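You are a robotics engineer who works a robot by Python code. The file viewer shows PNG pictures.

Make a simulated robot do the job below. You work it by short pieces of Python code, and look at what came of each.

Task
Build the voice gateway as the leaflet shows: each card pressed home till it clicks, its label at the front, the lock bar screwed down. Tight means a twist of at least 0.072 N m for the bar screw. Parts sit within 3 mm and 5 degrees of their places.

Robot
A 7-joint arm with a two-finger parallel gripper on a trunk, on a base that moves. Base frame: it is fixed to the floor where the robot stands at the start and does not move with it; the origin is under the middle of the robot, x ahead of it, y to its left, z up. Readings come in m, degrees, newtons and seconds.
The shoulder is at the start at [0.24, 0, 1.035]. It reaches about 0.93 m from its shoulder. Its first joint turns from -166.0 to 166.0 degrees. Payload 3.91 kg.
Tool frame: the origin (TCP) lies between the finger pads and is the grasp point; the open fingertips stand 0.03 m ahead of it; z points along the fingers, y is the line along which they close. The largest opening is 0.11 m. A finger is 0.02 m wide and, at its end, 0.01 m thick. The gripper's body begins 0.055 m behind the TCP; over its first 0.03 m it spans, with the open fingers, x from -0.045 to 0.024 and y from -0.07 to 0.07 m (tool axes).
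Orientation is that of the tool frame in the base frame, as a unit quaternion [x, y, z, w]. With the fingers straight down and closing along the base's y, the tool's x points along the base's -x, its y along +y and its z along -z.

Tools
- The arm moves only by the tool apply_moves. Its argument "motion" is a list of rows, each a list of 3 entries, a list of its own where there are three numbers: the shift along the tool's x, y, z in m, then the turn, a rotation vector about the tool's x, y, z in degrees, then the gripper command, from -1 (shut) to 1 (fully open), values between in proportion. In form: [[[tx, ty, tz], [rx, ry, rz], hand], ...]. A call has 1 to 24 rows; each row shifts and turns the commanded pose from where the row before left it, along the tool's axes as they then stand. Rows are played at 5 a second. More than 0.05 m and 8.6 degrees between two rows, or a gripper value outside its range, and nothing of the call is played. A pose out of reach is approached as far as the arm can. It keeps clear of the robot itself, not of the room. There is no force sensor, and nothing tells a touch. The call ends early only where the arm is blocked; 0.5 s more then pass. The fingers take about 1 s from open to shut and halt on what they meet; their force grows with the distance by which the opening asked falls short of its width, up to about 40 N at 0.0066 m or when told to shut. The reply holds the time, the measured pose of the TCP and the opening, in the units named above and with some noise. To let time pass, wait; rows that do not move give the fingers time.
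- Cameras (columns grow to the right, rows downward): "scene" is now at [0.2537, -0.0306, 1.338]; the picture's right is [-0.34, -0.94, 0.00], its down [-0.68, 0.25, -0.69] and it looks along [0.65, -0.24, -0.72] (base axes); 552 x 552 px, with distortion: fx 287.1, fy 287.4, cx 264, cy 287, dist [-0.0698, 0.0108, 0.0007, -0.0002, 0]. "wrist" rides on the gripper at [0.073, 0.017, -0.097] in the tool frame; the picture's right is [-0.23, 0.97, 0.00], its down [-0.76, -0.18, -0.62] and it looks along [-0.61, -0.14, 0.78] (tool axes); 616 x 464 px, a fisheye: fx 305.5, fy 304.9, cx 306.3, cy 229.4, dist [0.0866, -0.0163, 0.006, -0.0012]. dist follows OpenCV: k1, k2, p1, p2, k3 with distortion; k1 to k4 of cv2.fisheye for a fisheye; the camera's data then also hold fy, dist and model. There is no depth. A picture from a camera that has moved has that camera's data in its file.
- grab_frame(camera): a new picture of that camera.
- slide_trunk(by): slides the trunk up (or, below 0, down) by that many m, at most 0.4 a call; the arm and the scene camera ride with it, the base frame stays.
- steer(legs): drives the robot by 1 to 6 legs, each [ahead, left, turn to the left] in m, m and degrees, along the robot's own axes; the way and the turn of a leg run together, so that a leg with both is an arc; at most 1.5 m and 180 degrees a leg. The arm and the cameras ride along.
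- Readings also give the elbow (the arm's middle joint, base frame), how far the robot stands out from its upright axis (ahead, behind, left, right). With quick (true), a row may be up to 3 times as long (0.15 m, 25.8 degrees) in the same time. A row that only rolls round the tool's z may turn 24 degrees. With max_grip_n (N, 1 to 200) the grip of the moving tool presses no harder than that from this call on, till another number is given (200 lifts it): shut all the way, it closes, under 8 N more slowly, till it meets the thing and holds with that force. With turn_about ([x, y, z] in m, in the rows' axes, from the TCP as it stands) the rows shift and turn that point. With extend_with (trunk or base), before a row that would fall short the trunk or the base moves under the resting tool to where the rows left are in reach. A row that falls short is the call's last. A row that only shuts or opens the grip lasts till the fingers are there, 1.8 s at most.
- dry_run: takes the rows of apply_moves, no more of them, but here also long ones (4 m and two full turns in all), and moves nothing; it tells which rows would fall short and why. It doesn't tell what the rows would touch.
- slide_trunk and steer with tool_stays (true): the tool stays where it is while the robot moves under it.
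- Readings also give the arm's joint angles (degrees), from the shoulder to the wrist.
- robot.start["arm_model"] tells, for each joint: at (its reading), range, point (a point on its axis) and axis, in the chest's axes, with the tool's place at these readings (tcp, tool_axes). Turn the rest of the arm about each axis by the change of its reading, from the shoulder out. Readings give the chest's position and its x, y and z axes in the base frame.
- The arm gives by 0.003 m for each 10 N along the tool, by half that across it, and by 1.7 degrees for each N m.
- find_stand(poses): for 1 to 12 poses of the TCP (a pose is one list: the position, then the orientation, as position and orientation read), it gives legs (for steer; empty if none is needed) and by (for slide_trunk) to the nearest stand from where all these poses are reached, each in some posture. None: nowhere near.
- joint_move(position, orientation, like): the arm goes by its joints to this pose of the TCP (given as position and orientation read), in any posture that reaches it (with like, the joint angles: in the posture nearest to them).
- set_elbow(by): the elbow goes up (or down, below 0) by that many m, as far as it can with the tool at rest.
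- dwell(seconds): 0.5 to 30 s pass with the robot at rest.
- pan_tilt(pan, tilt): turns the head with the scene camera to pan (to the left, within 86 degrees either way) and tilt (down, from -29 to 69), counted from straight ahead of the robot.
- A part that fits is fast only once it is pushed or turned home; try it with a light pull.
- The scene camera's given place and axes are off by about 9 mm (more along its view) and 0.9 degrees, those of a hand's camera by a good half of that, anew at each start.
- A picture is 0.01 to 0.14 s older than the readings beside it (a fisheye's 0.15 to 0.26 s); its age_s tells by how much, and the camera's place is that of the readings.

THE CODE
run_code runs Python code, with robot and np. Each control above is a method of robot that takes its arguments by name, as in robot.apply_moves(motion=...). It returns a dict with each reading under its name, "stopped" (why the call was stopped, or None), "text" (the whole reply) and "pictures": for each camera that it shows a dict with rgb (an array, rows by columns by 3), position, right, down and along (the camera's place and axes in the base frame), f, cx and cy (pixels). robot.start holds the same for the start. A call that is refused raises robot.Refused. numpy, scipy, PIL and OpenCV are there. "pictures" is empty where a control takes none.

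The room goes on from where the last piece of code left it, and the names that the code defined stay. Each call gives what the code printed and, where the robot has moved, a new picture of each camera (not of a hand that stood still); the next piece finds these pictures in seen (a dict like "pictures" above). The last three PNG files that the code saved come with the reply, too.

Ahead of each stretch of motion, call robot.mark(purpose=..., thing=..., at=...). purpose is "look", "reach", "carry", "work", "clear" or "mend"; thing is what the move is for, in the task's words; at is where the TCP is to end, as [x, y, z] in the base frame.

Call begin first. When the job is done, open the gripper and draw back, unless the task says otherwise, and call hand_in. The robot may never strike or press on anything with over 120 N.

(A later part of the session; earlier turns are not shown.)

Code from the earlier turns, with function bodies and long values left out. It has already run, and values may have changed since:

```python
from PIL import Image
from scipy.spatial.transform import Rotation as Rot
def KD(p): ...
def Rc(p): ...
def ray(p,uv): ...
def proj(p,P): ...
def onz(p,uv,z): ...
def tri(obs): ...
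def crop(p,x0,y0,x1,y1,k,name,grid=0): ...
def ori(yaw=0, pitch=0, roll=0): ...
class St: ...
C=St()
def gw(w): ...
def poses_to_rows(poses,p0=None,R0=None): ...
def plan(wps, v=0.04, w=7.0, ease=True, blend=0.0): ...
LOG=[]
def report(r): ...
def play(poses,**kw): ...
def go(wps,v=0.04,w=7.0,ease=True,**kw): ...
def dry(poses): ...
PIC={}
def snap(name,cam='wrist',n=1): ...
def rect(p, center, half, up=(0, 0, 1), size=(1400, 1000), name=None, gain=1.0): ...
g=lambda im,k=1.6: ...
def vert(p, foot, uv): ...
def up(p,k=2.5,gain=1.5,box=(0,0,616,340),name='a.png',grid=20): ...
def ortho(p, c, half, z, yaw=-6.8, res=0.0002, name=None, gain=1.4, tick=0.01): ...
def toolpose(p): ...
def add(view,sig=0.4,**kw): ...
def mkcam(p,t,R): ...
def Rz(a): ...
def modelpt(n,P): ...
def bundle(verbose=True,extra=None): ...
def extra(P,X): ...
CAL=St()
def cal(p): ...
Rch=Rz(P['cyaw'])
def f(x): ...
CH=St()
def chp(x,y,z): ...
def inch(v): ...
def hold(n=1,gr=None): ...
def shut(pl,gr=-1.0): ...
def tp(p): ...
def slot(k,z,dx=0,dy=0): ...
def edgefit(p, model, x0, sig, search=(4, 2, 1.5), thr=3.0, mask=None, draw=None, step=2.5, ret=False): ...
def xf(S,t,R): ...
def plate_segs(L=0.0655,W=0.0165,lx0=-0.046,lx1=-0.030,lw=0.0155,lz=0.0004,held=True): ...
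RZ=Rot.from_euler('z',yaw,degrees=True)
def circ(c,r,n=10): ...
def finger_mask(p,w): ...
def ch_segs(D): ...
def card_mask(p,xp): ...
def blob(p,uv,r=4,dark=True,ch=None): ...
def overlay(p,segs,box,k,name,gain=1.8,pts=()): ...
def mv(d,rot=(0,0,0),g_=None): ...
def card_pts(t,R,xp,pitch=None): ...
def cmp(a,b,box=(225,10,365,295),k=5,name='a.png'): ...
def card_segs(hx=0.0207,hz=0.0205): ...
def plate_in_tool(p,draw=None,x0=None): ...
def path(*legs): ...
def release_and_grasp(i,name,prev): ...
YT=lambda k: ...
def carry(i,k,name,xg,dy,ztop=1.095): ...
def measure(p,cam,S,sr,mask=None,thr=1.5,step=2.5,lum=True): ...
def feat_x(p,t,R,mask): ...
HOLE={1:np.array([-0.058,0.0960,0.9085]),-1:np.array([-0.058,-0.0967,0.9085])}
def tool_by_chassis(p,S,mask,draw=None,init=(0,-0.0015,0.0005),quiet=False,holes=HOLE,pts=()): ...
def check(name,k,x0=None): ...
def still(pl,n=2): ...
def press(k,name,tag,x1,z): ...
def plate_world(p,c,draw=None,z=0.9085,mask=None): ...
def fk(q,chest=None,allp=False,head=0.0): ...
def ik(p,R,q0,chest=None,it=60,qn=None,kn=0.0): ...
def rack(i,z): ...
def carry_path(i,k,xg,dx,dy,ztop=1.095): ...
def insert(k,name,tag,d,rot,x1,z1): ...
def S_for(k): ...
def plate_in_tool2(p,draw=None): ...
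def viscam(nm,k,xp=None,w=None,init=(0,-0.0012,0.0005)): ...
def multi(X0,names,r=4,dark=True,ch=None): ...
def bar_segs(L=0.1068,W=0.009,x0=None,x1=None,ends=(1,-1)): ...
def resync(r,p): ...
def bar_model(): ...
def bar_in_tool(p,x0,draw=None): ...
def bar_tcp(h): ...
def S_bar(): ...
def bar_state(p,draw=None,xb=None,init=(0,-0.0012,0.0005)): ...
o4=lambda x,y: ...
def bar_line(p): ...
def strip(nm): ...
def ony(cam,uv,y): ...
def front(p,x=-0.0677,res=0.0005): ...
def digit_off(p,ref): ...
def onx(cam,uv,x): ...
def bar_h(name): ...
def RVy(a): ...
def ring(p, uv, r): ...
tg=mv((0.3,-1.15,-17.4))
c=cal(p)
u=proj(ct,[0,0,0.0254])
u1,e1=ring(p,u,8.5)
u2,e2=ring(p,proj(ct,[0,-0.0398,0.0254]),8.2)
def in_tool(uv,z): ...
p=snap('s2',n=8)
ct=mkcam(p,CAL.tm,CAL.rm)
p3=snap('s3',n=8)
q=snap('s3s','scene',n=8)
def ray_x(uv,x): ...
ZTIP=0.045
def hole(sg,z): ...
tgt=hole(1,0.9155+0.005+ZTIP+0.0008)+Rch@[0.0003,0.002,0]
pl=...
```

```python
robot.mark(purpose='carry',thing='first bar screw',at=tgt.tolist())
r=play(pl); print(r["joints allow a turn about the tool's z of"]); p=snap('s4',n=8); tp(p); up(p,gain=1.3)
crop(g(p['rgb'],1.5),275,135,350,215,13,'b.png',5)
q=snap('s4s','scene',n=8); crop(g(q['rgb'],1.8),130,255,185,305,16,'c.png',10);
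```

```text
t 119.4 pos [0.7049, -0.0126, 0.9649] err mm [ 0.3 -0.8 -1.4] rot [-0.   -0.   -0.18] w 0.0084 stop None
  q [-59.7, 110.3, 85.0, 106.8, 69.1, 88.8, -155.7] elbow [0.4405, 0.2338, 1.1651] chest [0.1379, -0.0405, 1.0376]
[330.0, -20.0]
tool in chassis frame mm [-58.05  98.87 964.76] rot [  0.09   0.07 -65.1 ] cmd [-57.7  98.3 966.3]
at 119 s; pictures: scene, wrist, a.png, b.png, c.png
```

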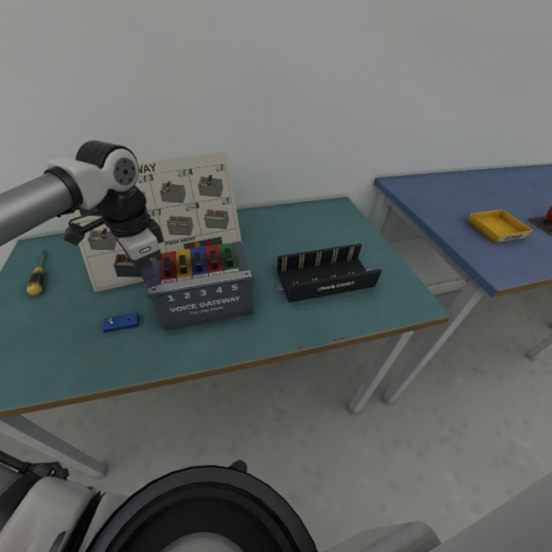

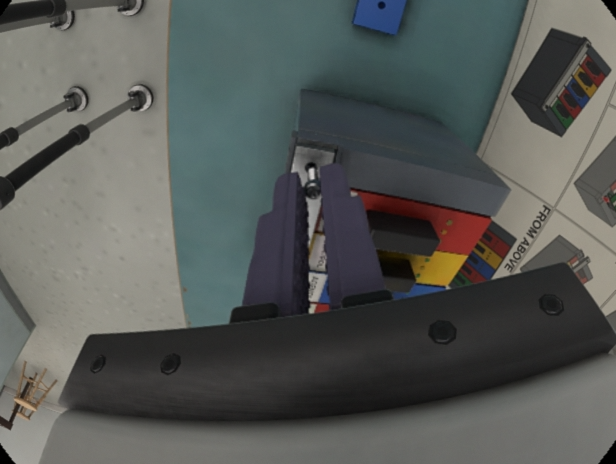

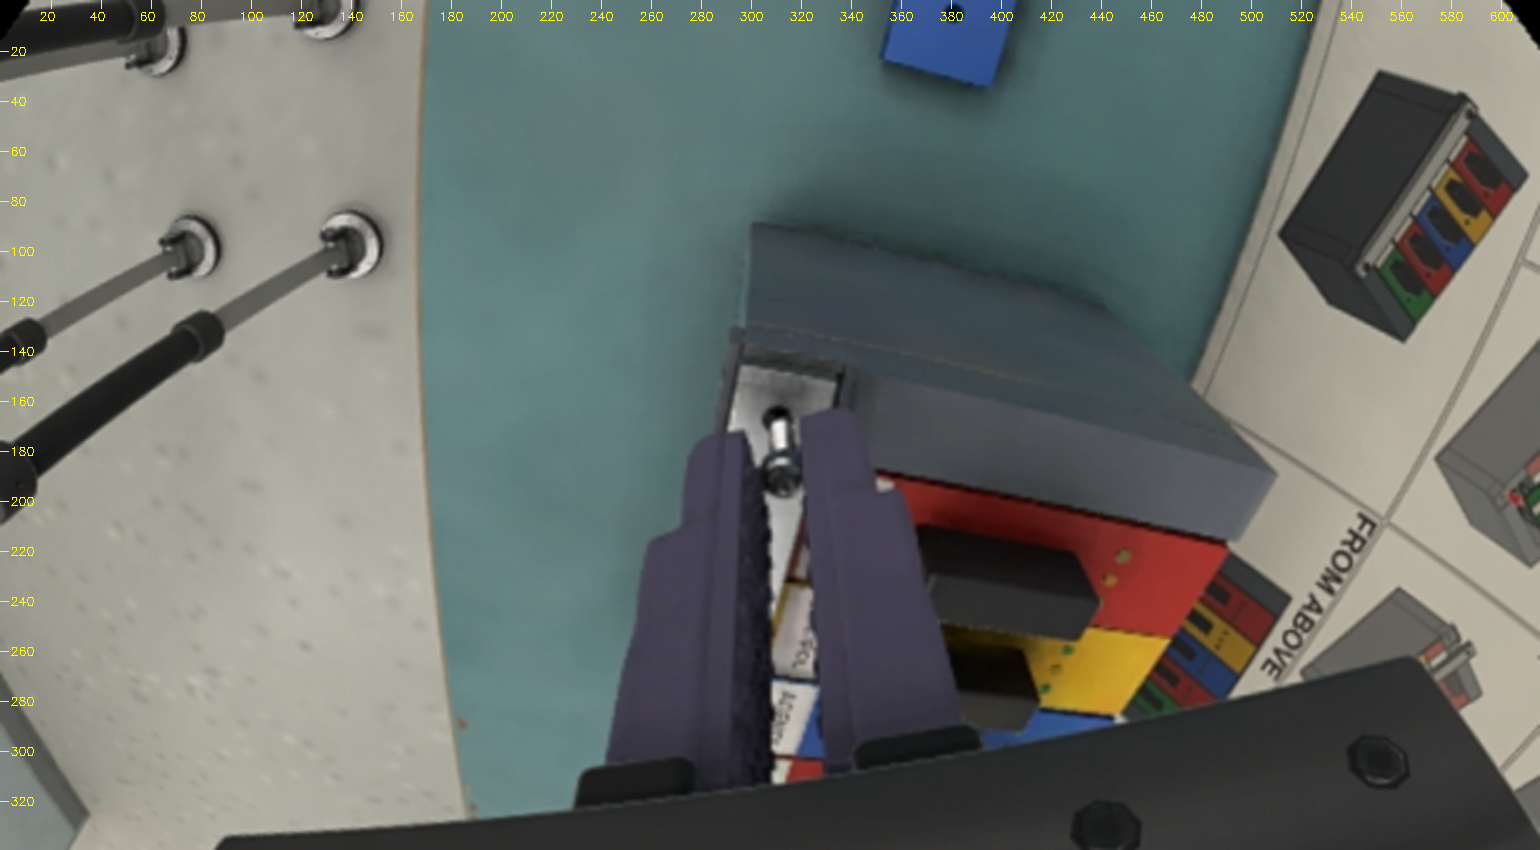

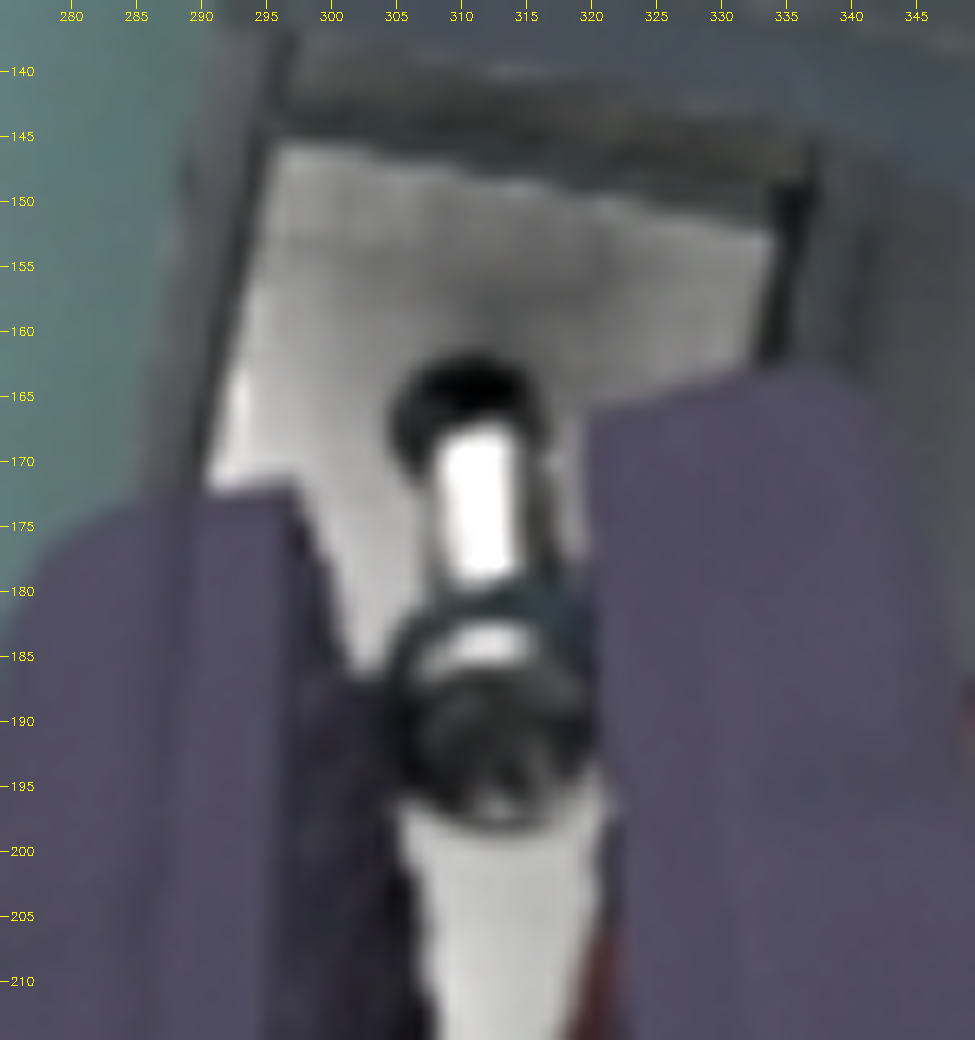

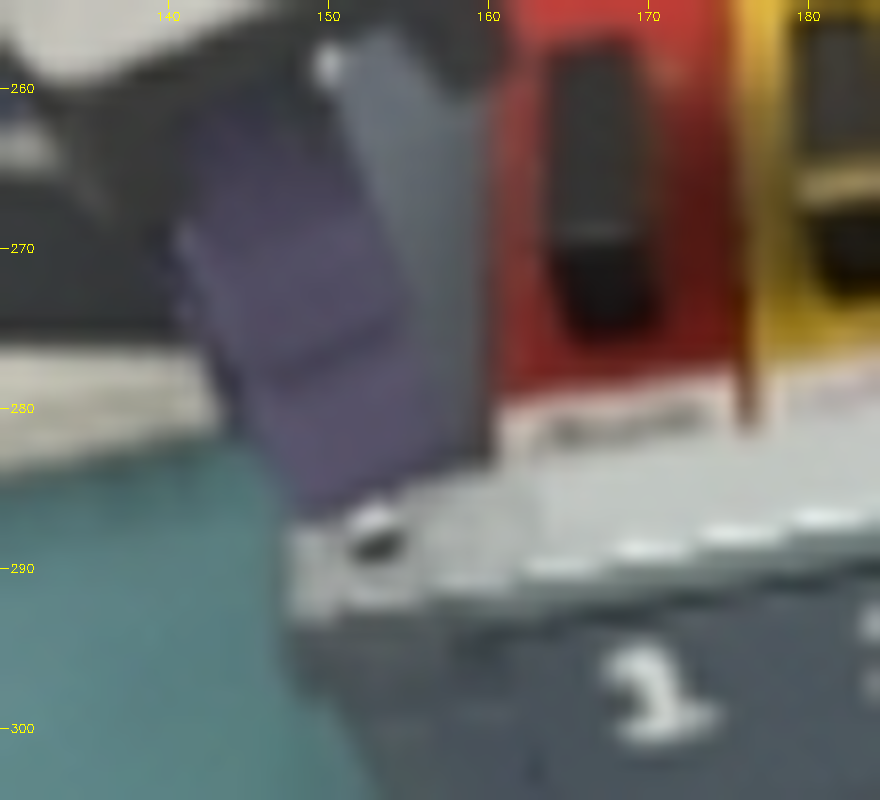

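```python
ZBAR=0.9156
def S_top():
    E=[[(-0.038,sg*0.0856-0.0003,.9085),(0.062,sg*0.0856-0.0003,.9085)] for sg in(1,-1)]
    E+=[[(0.0677,sg*0.106,.9085),(0.0677,sg*0.088,.9085)] for sg in(1,-1)]
    E+=[[(0.0652,y-0.014,.9085),(0.0652,y+0.014,.9085)] for y in(0.0668,0.033,-0.0345,-0.0684)]
    E+=[[(-0.0294,y-0.013,.9088),(-0.0294,y+0.013,.9088)] for y in(0.0668,0.033,-0.0005,-0.0345,-0.0684)]
    E+=[[(-0.0580+sg*0.0098,a,ZBAR),(-0.0580+sg*0.0098,b,ZBAR)] for sg in(1,-1) for a,b in((-0.106,-0.03),(0.03,0.106))]
    E+=[[(-0.067,y,ZBAR),(-0.049,y,ZBAR)] for y in(0.1068,-0.1066)]
    return xf(E,CH.o,RZ)
def toolpt(p,uv,z): return onz(mkcam(p,CAL.tm,CAL.rm),uv,z)
def top_pose(p,w,draw=None,box=None,init=(0,-0.0018,0.0006)):
    m=finger_mask(p,w)>0; S_=S_top(); t0,R0=toolpose(p)
    S_=S_[[i for i in range(len(S_)) if np.linalg.norm(S_[i].mean(0)-t0)<0.17]]
    t,R=tool_by_chassis(p,S_,m,holes={},init=init); cam=mkcam(p,t+R.apply(CAL.tm),R*CAL.rm)
    print('tool',(inch(t)*1e3).round(2),'tilt',(CH.R.T@R.apply([0,0,1])*57.3).round(2)[:2],'cmd',(inch(C.p)*1e3).round(2))
    if draw: overlay(cam,S_,box or (260,80,520,320),5,draw,1.7)
    return t,R,cam
p=PIC['s4']; t,R,cam=top_pose(p,0.0085,'a.png')
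hp=onz(cam,(310.4,167.3),ZBAR); tip=t+R.apply([0,0.0004,0.0443]); print('hole',inch(hp)*1e3,'tip',inch(tip)*1e3)
print('bar corners',[(inch(v)*1e3).round(2) for v in onz(cam,[(296,145.7),(334.2,152.5)],ZBAR)])
```

```text
shift mm [ 0.33 -3.01  0.27] deg [ 0.68  0.2  -0.29] n 107 med 0.22 [0.1, -0.43, -0.73, -0.02, 0.94, 0.51, -0.23, -0.2] holes None
tool [-57.36  95.92 965.03] tilt [-0.28  0.75] cmd [-57.7  98.3 966.3]
hole [-58.2656  96.2573 915.6   ] tip [-57.2181  96.6686 920.737 ]
bar corners [array([-67.5 , 106.46, 915.6 ]), array([-48.35, 106.59, 915.6 ])]
at 119 s; pictures: a.png
```

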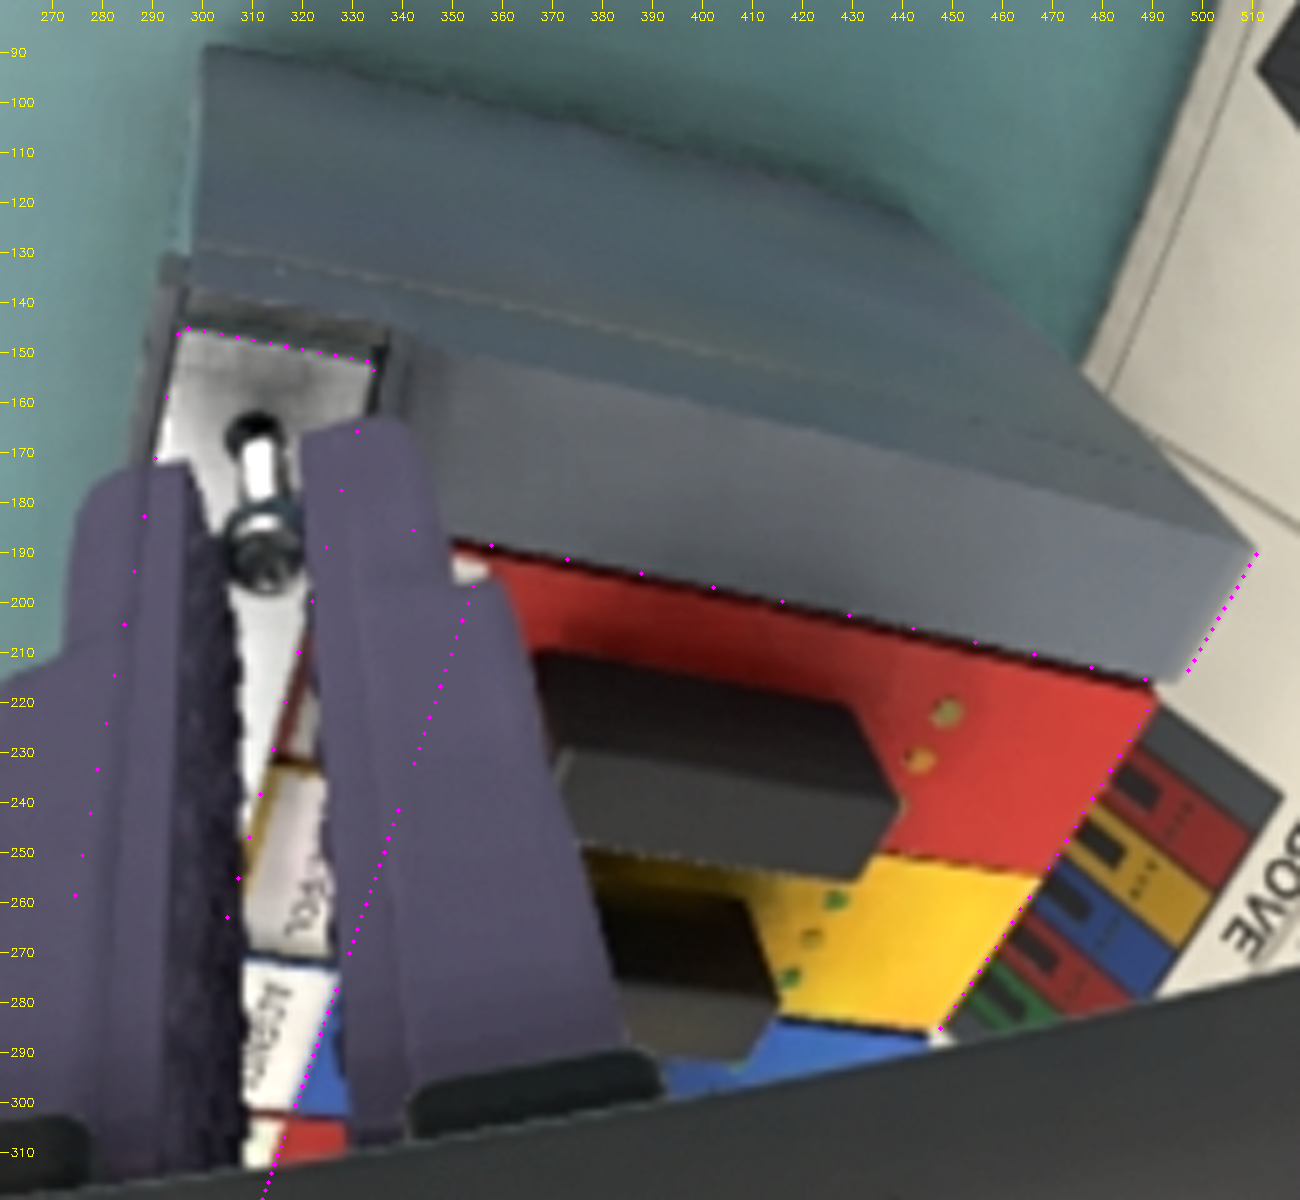

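```python
r=play(still(path(([mv((-0.9,-0.5,-3))],0.002),([mv((-0.9,-0.5,-9))],0.003)),2))
p=snap('s5',n=8); t,R,cam=top_pose(p,0.0085); print('tip',inch(t+R.apply([0,0.0004,0.0443]))*1e3)
Image.fromarray(np.hstack([crop(g(PIC[n_]['rgb'],1.5),280,140,345,210,12,'a.png',10) for n_ in('s4','s5')])).save('a.png')
```

```text
t 120.7 pos [0.7033, -0.0116, 0.9558] err mm [-0.4  0.6 -1.5] rot [-0.   -0.   -0.18] w 0.0084 stop None
  q [-59.8, 109.9, 85.7, 107.5, 69.8, 88.0, -156.1] elbow [0.4394, 0.2337, 1.162] chest [0.1378, -0.0405, 1.0376]
shift mm [ 0.65 -2.5   0.85] deg [ 0.83  0.07 -0.21] n 97 med 0.18 [0.11, -0.46, -0.64, -0.0, 0.41, -0.6, -0.09] holes None
tool [-58.41  95.08 955.9 ] tilt [-0.15  0.87] cmd [-58.6  97.8 957.3]
tip [-58.1626  95.9198 911.6036]
at 121 s; pictures: scene, wrist, a.png
```

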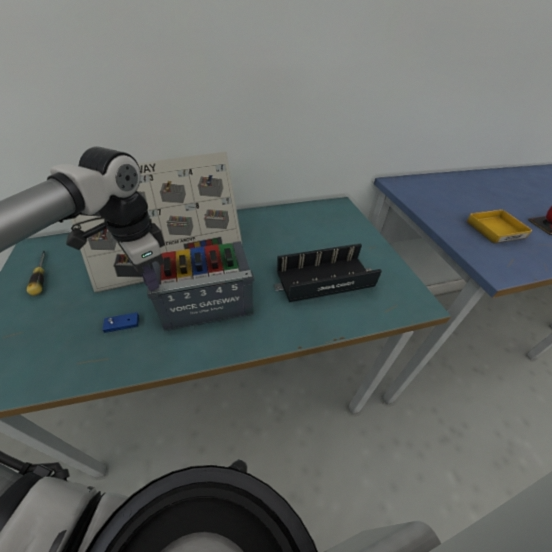

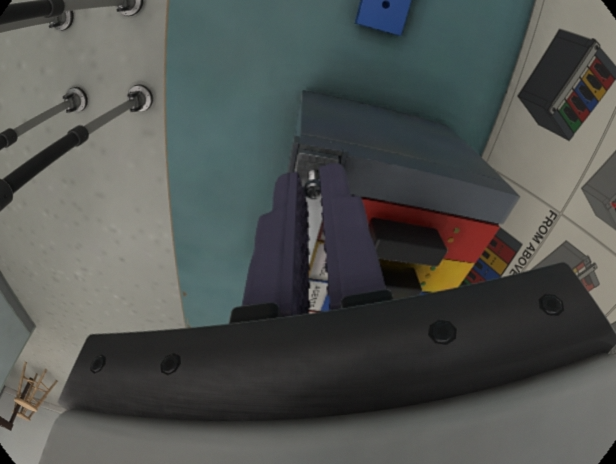

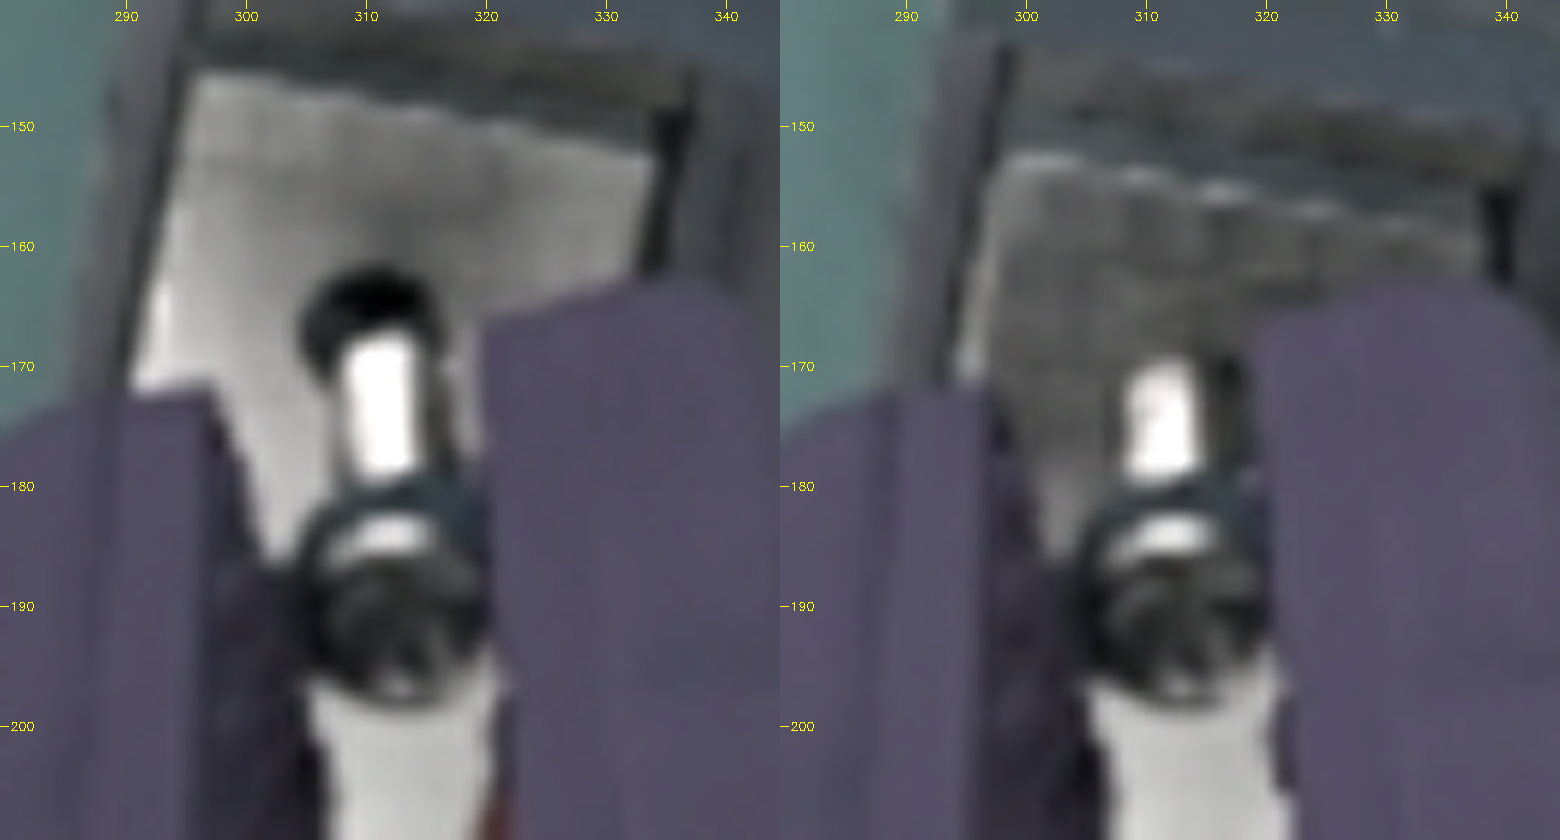

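```python
def step_s(name,d,prev,v=0.002):
    r=play(still(plan([mv(d)],v=v,ease=False),2))
    p=snap(name,n=8); t,R,cam=top_pose(p,0.0085); print('tip',inch(t+R.apply([0,0.0004,0.0443]))*1e3,'cmd-vis z',round((C.p[2]-t[2])*1e3,2))
    Image.fromarray(np.hstack([crop(g(PIC[n_]['rgb'],1.8),280,140,345,210,12,'a.png',10) for n_ in(prev,name)])).save('a.png')
step_s('s6',(0,0,-5),'s5')
```

```text
t 121.8 pos [0.7026, -0.0123, 0.9537] err mm [-1.1 -0.1  1.4] rot [ 0.03 -0.16 -0.18] w 0.0084 stop None
  q [-59.8, 109.7, 86.0, 107.7, 70.1, 87.7, -156.2] elbow [0.4393, 0.2318, 1.1615] chest [0.1375, -0.0405, 1.0377]
shift mm [ 0.24 -2.66  1.36] deg [ 0.81  0.06 -0.11] n 92 med 0.23 [0.06, -0.39, -0.75, 0.03, 0.48, -0.38, -0.18] holes None
tool [-58.5   95.12 953.62] tilt [-0.08  0.92] cmd [-58.6  97.8 952.3]
tip [-58.2017  95.996  909.3326] cmd-vis z -1.32
at 122 s; pictures: scene, wrist, a.png
```

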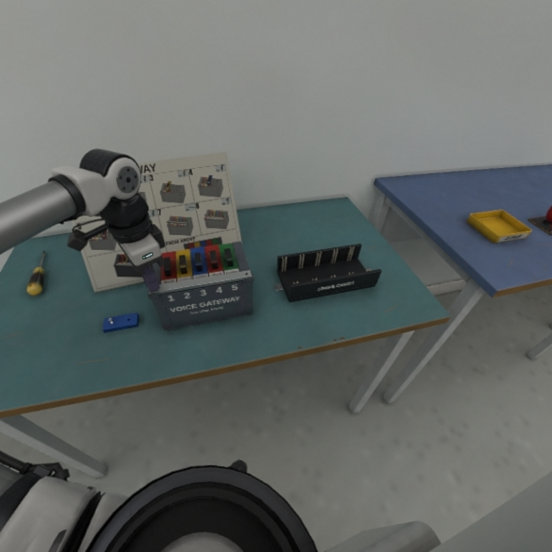

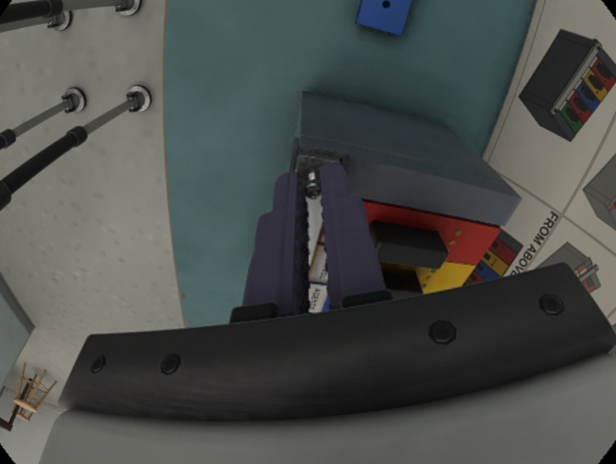

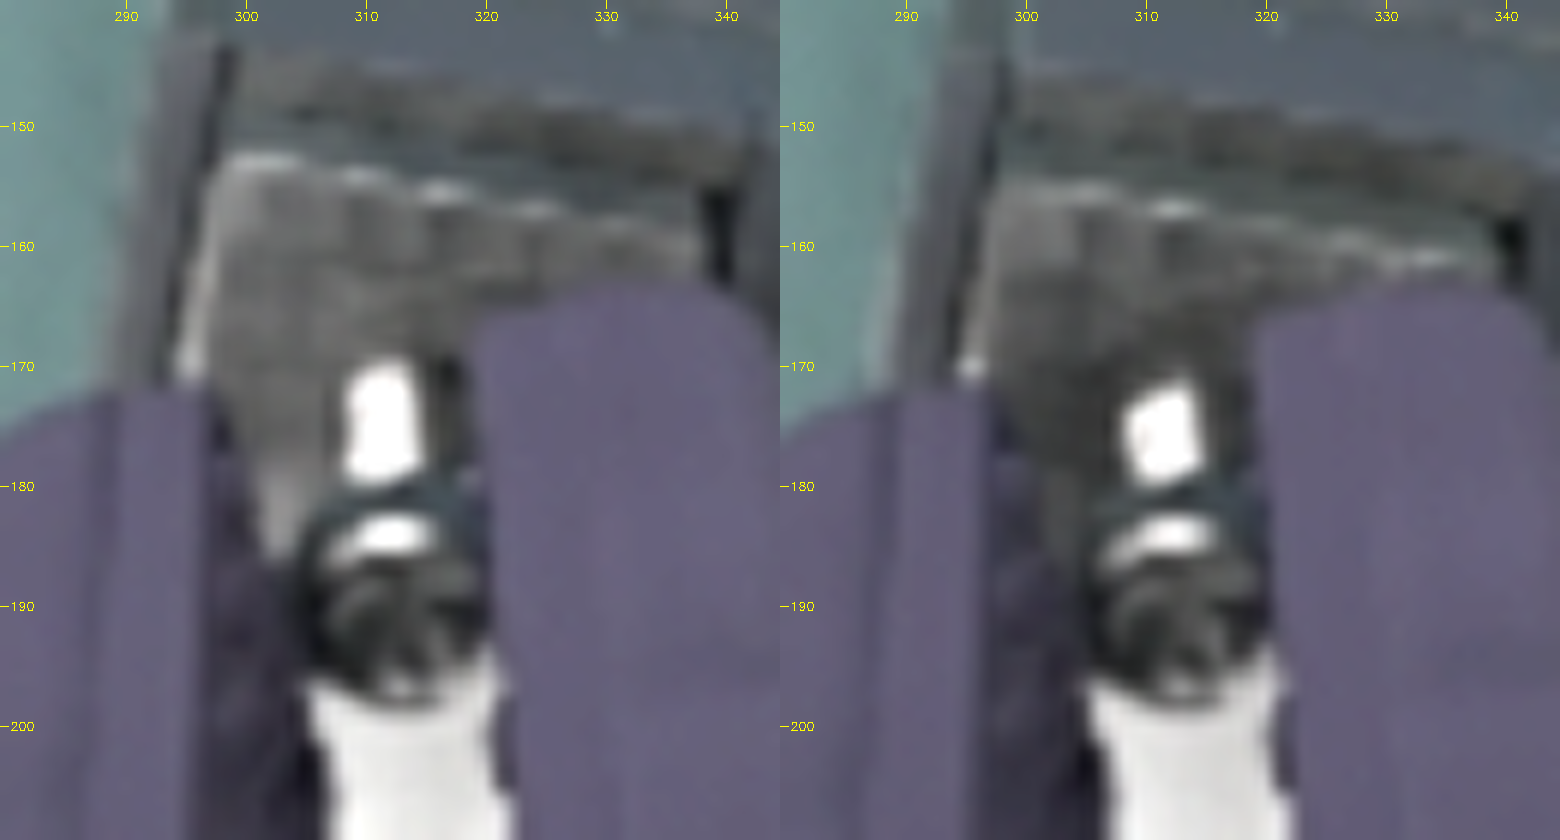

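```python
def raw(rows,quiet=False,**kw):
    r=robot.apply_moves(motion=rows,**kw); C.last=r; LOG.append(r)
    for d,a,g_ in rows:
        C.p=C.p+C.R.apply(d); C.R=C.R*Rot.from_rotvec(a,degrees=True); C.g=g_
    if r['stopped'] or 'short' in r['text'] or 'out of reach' in r['text']: print(r['text'])
    if not quiet: report(r)
    return r
def roll(total,g_):
    n=int(np.ceil(abs(total)/24.0)); return [[[0,0,0],[0,0,total/n],g_] for i in range(n)]
def wait(n,g_): return [[[0,0,0],[0,0,0],g_] for i in range(n)]
robot.mark(purpose='work',thing='turn the first bar screw in',at=C.p.tolist())
r=raw(roll(312,-1)+wait(2,-1))
p=snap('s7',n=8); t,R,cam=top_pose(p,0.0085,'b.png',(100,20,520,320)); print('tip',inch(t+R.apply([0,0.0004,0.0443]))*1e3,'cmd-vis z',round((C.p[2]-t[2])*1e3,2))
Image.fromarray(np.hstack([crop(g(PIC[n_]['rgb'],1.8),280,140,345,210,12,'a.png',10) for n_ in('s6','s7')])).save('a.png')
```

```text
t 124.9 pos [0.7036, -0.0132, 0.95] err mm [-0.1 -1.  -2.3] rot [-0.16 -0.2  -0.53] w 0.008 stop None
  q [-58.4, 98.4, 78.3, 107.8, 78.3, 98.1, 153.2] elbow [0.4528, 0.2457, 1.0954] chest [0.1382, -0.0409, 1.0352]
shift mm [ 0.71 -0.33 -0.38] deg [-0.06  0.08  1.43] n 68 med 0.06 [-0.01, -0.23, 0.1, 0.21, -0.03] holes None
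tool [-57.79  98.25 949.36] tilt [ 0.13 -0.23] cmd [-58.6  97.8 952.3]
tip [-57.5757  98.4563 905.0592] cmd-vis z 2.94
at 125 s; pictures: scene, wrist, a.png
```

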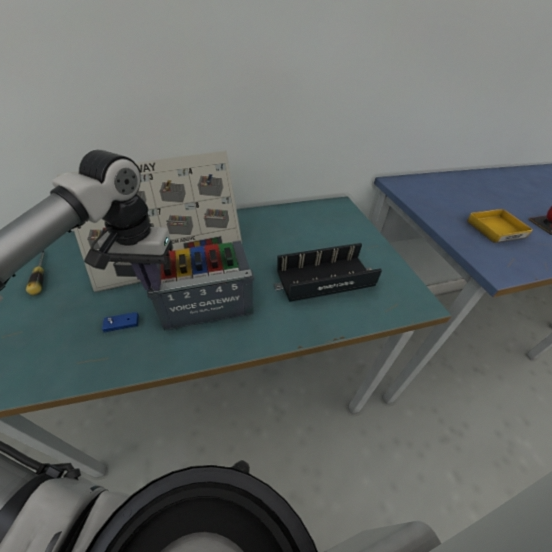

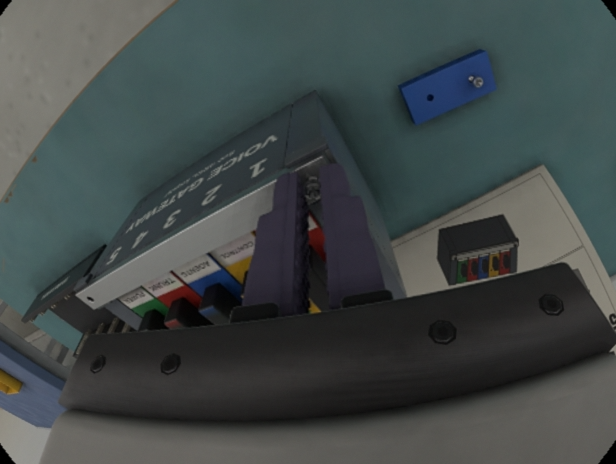

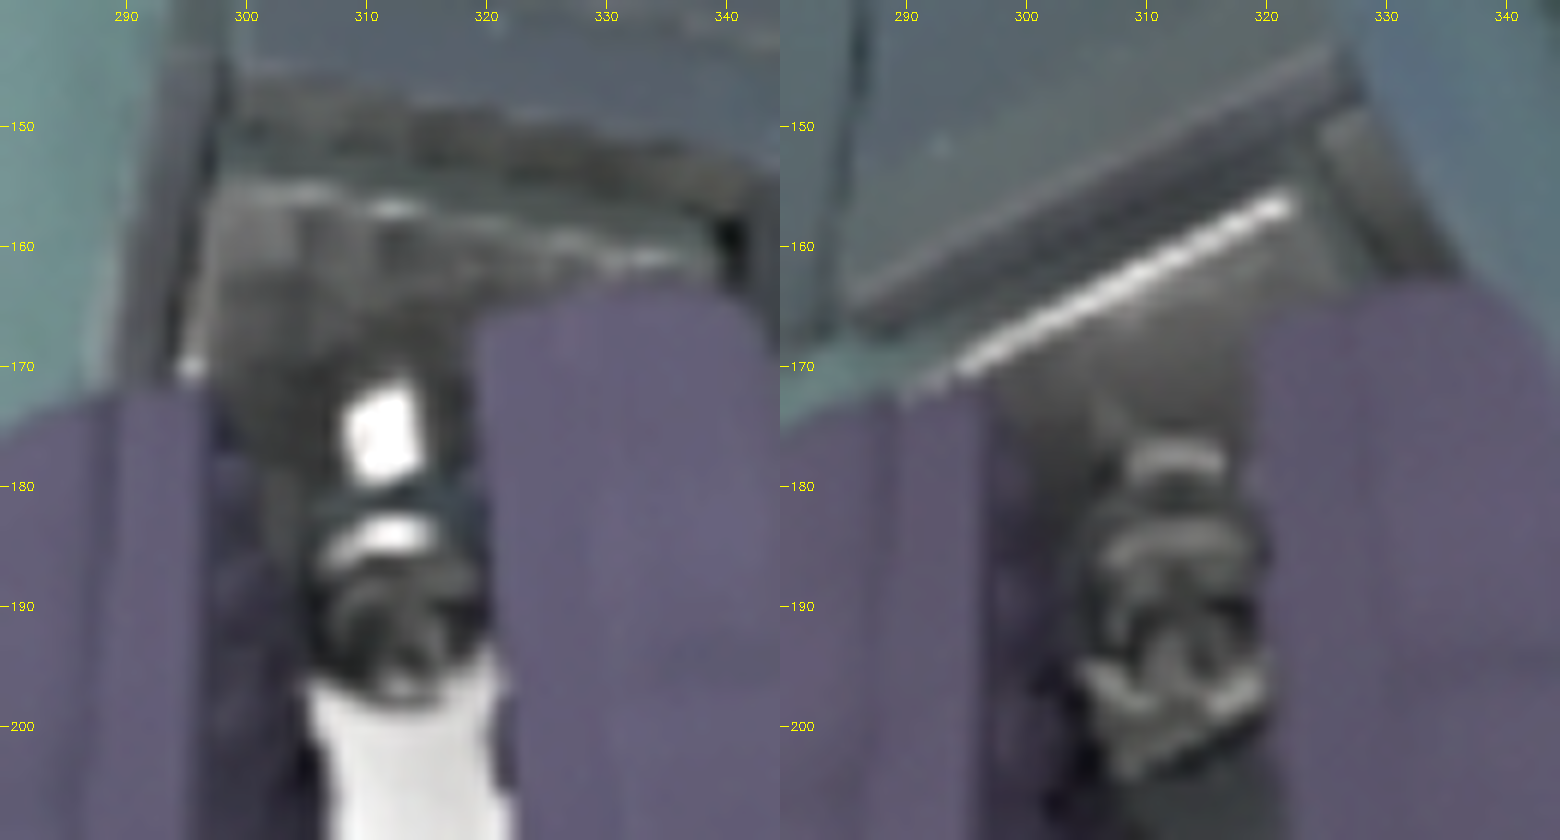

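```python
GO=gw(0.015)
r=raw(wait(1,GO)+roll(-312,GO)+wait(2,GO))
p=snap('s8',n=8); t,R,cam=top_pose(p,0.015); print('cmd-vis z',round((C.p[2]-t[2])*1e3,2))
Image.fromarray(np.hstack([crop(g(PIC[n_]['rgb'],1.8),280,140,345,210,12,'a.png',10) for n_ in('s6','s8')])).save('a.png')
```

```text
t 128.7 pos [0.7028, -0.0123, 0.9519] err mm [-0.9 -0.1 -0.4] rot [-0.09  0.07  0.24] w 0.0149 stop None
  q [-59.8, 109.9, 86.3, 107.8, 69.9, 87.3, -156.5] elbow [0.438, 0.2345, 1.1625] chest [0.137, -0.0397, 1.0363]
shift mm [-1.05 -1.51  1.07] deg [ 0.16  0.05 -0.64] n 119 med 0.37 [0.24, -0.55, -0.83, -0.3, 0.2, 0.34, -0.44, -0.29] holes None
tool [-58.6   95.7  950.99] tilt [-0.02  0.15] cmd [-58.6  97.8 952.3]
cmd-vis z 1.31
at 129 s; pictures: scene, wrist, a.png
```

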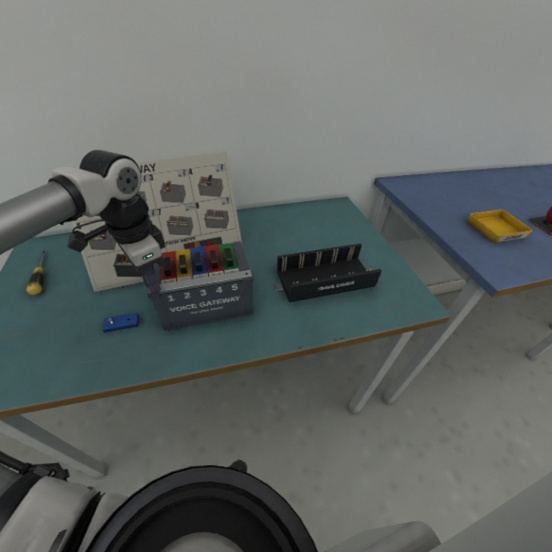

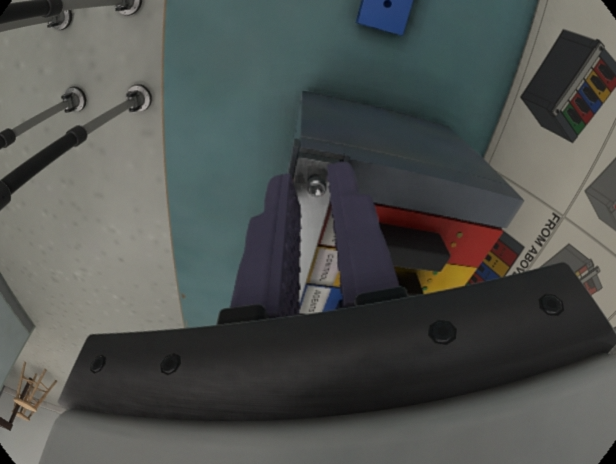

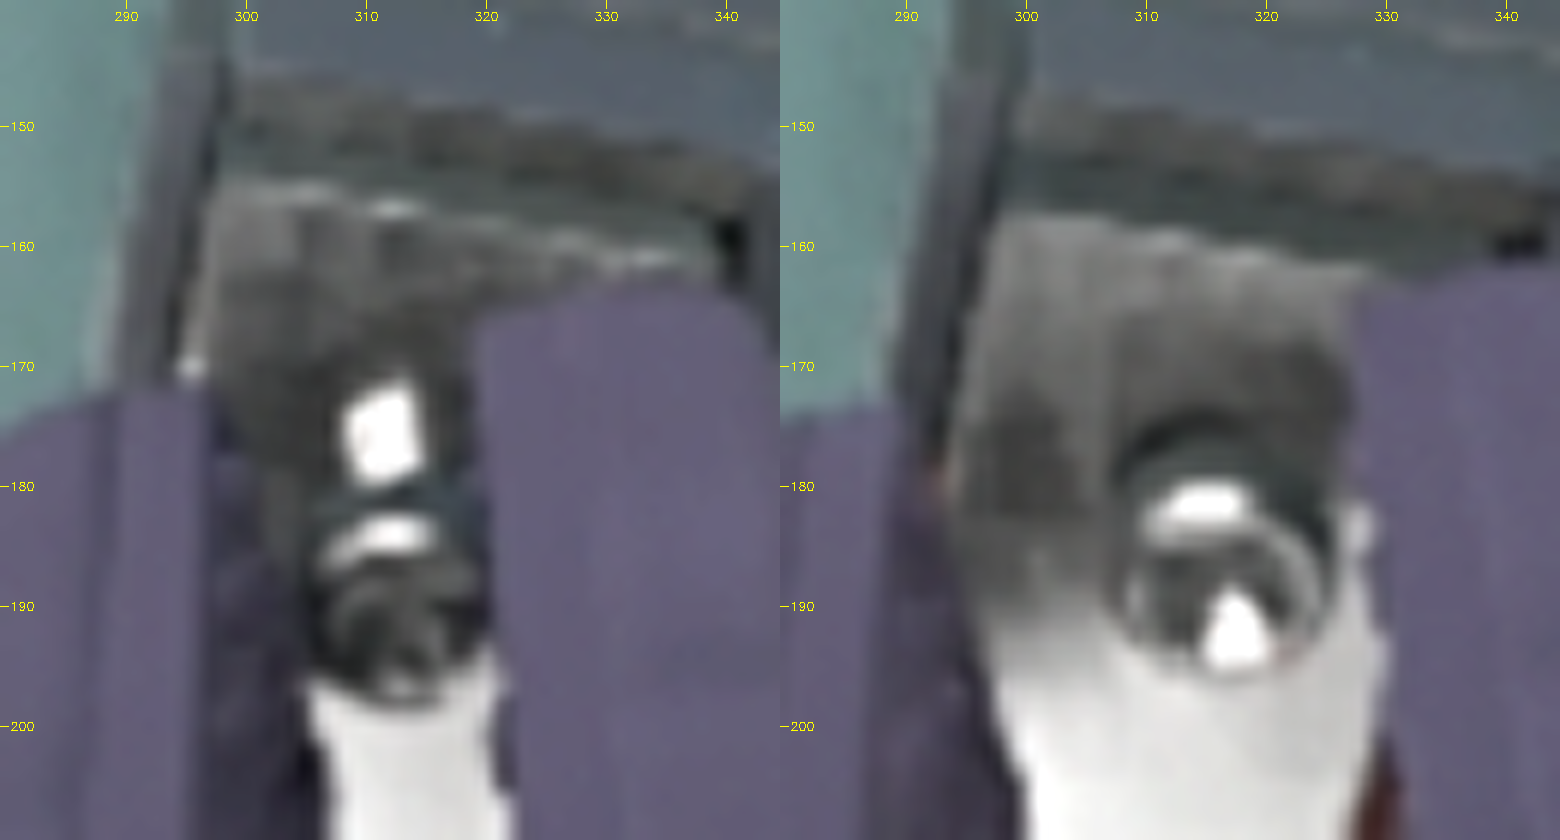

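```python
def tool_d(d_ch): return [float(v) for v in C.R.inv().apply(CH.R@np.array(d_ch,float)*1e-3)]
def head(name,prev,w=0.015,guess=None):
    p=snap(name,n=8); t,R,cam=top_pose(p,w); 
    Image.fromarray(np.hstack([crop(g(PIC[n_]['rgb'],1.8),285,150,345,210,12,'a.png',5) for n_ in(prev,name)])).save('a.png'); return p,t,R,cam
r=raw([[tool_d((0.8,0.35,-1.3)),[0,0,0],GO],[tool_d((0,0,-1.3)),[0,0,0],GO]]+wait(1,-1)+[[tool_d((0,0,-1.6)),[0,0,0],-1]]+roll(312,-1)+wait(2,-1))
p=snap('s9',n=8)
r=raw(wait(1,GO)+[[tool_d((0,0,0.9)),[0,0,0],GO]]+roll(-312,GO)+wait(2,GO))
p,t,R,cam=head('s10','s8'); crop(g(PIC['s9']['rgb'],2.2),285,150,345,210,12,'b.png',5);
```

```text
t 133.4 pos [0.7038, -0.012, 0.9477] err mm [-0.7 -0.1 -0.4] rot [-0.05 -0.22 -0.17] w 0.008 stop None
  q [-57.8, 95.7, 77.3, 108.1, 80.7, 100.1, 152.3] elbow [0.4584, 0.2439, 1.0864] chest [0.1376, -0.0402, 1.0407]
t 137.4 pos [0.7036, -0.0118, 0.9478] err mm [-0.9  0.1 -1.2] rot [ 0.09 -0.07  0.24] w 0.0148 stop None
  q [-59.9, 112.2, 88.6, 107.9, 68.4, 84.6, -155.6] elbow [0.4335, 0.2307, 1.1751] chest [0.1378, -0.0414, 1.0388]
shift mm [ 0.53 -1.94 -0.32] deg [ 0.18  0.02 -0.8 ] n 116 med 0.3 [0.14, -0.42, -1.03, 0.16, 0.19, -0.96, -0.19] holes None
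tool [-57.55  96.15 947.26] tilt [-0.04  0.2 ] cmd [-57.8   98.15 949.  ]
at 137 s; pictures: scene, wrist, a.png, b.png
```

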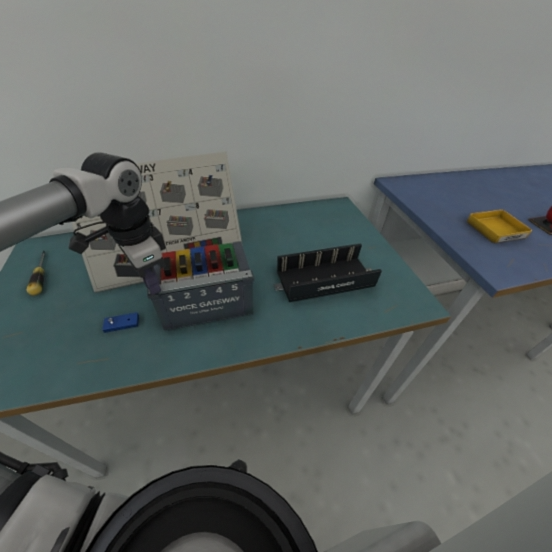

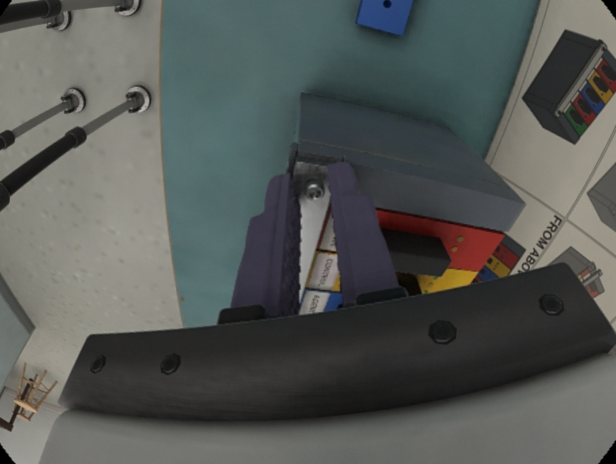

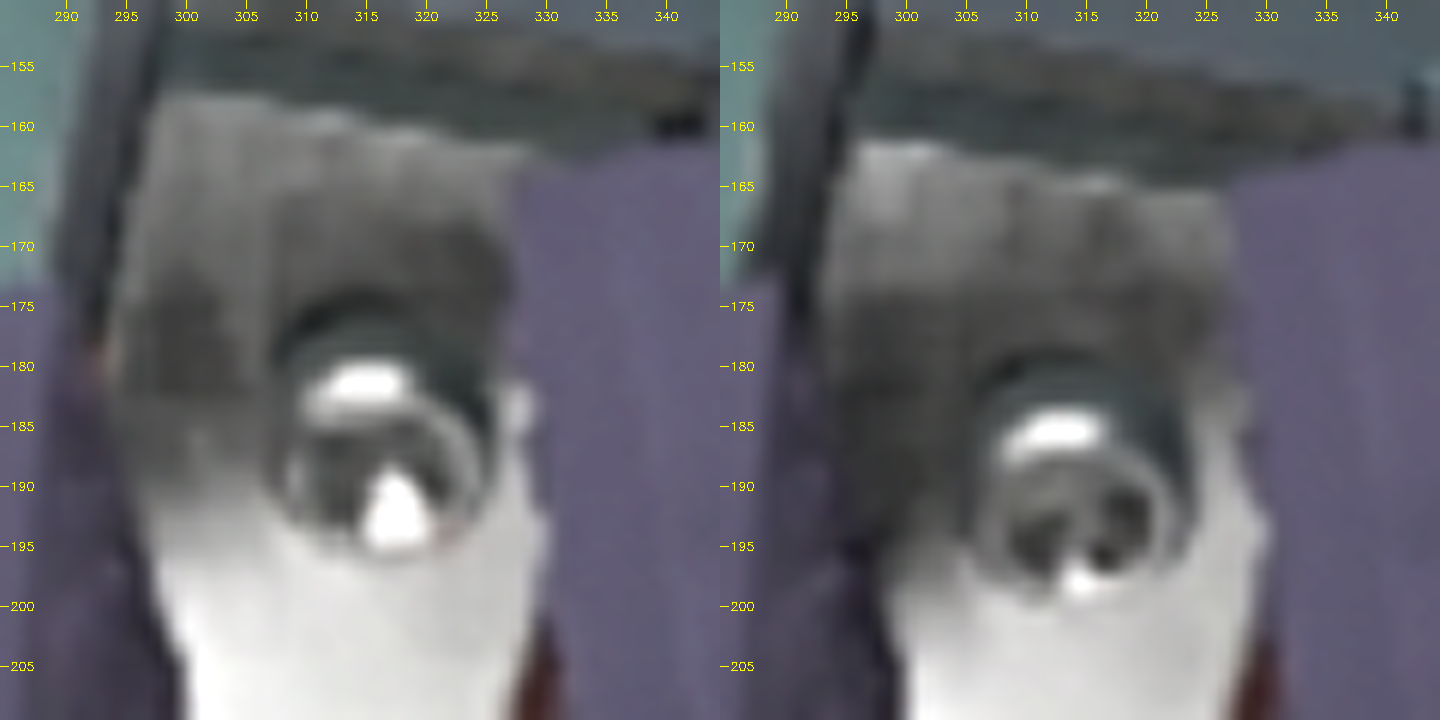

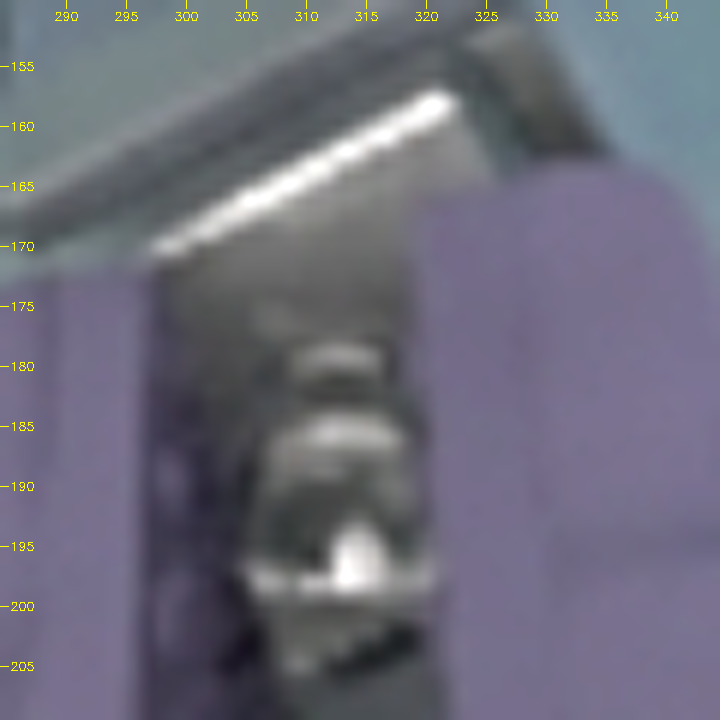

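```python
print(list(PIC.keys())[-15:])
print(inch(C.p)*1000, C.g, GO)
```

```text
['hR', 'hL', 's0', 's1', 's2', 's3', 's3s', 's4', 's4s', 's5', 's6', 's7', 's8', 's9', 's10']
[-57.8   98.15 949.  ] -0.7272727272727273 -0.7272727272727273
at 137 s; pictures: none, as the robot has not moved
```

```python
p=snap('s10b',n=8)
Image.fromarray(g(p['rgb'],1.6)).resize((1232,928),Image.BICUBIC).save('w.png')
Image.fromarray(np.hstack([crop(g(PIC[n_]['rgb'],1.8),285,150,345,225,8,'a.png',5) for n_ in('s7','s8','s9','s10b')])).save('a.png')
print(C.last['text'])
```

```text
t: 137.4
position: [0.7036, -0.0118, 0.9478]
orientation: [0.585, 0.811, 0.001, 0.0]
gripper_width: 0.0148
joint angles: [-59.9, 112.2, 88.6, 107.9, 68.4, 84.6, -155.6]
elbow: [0.4335, 0.2307, 1.1751]
joints allow a turn about the tool's z of: [330.0, -20.0]
trunk travel left (down, up): [-0.552, 0.13]
robot x, y, heading: [-0.0059, -0.0397, 0.2]
stands out: [0.767, 0.34, 0.347, 0.34]
chest position: [0.1378, -0.0414, 1.0388]
chest axes: [[1.0, 0.0001, 0.0], [-0.0001, 1.0, 0.0], [0.0, 0.0, 1.0]]
head pan, tilt: [-20.1, 46.3]
at 137 s; pictures: w.png, a.png
```

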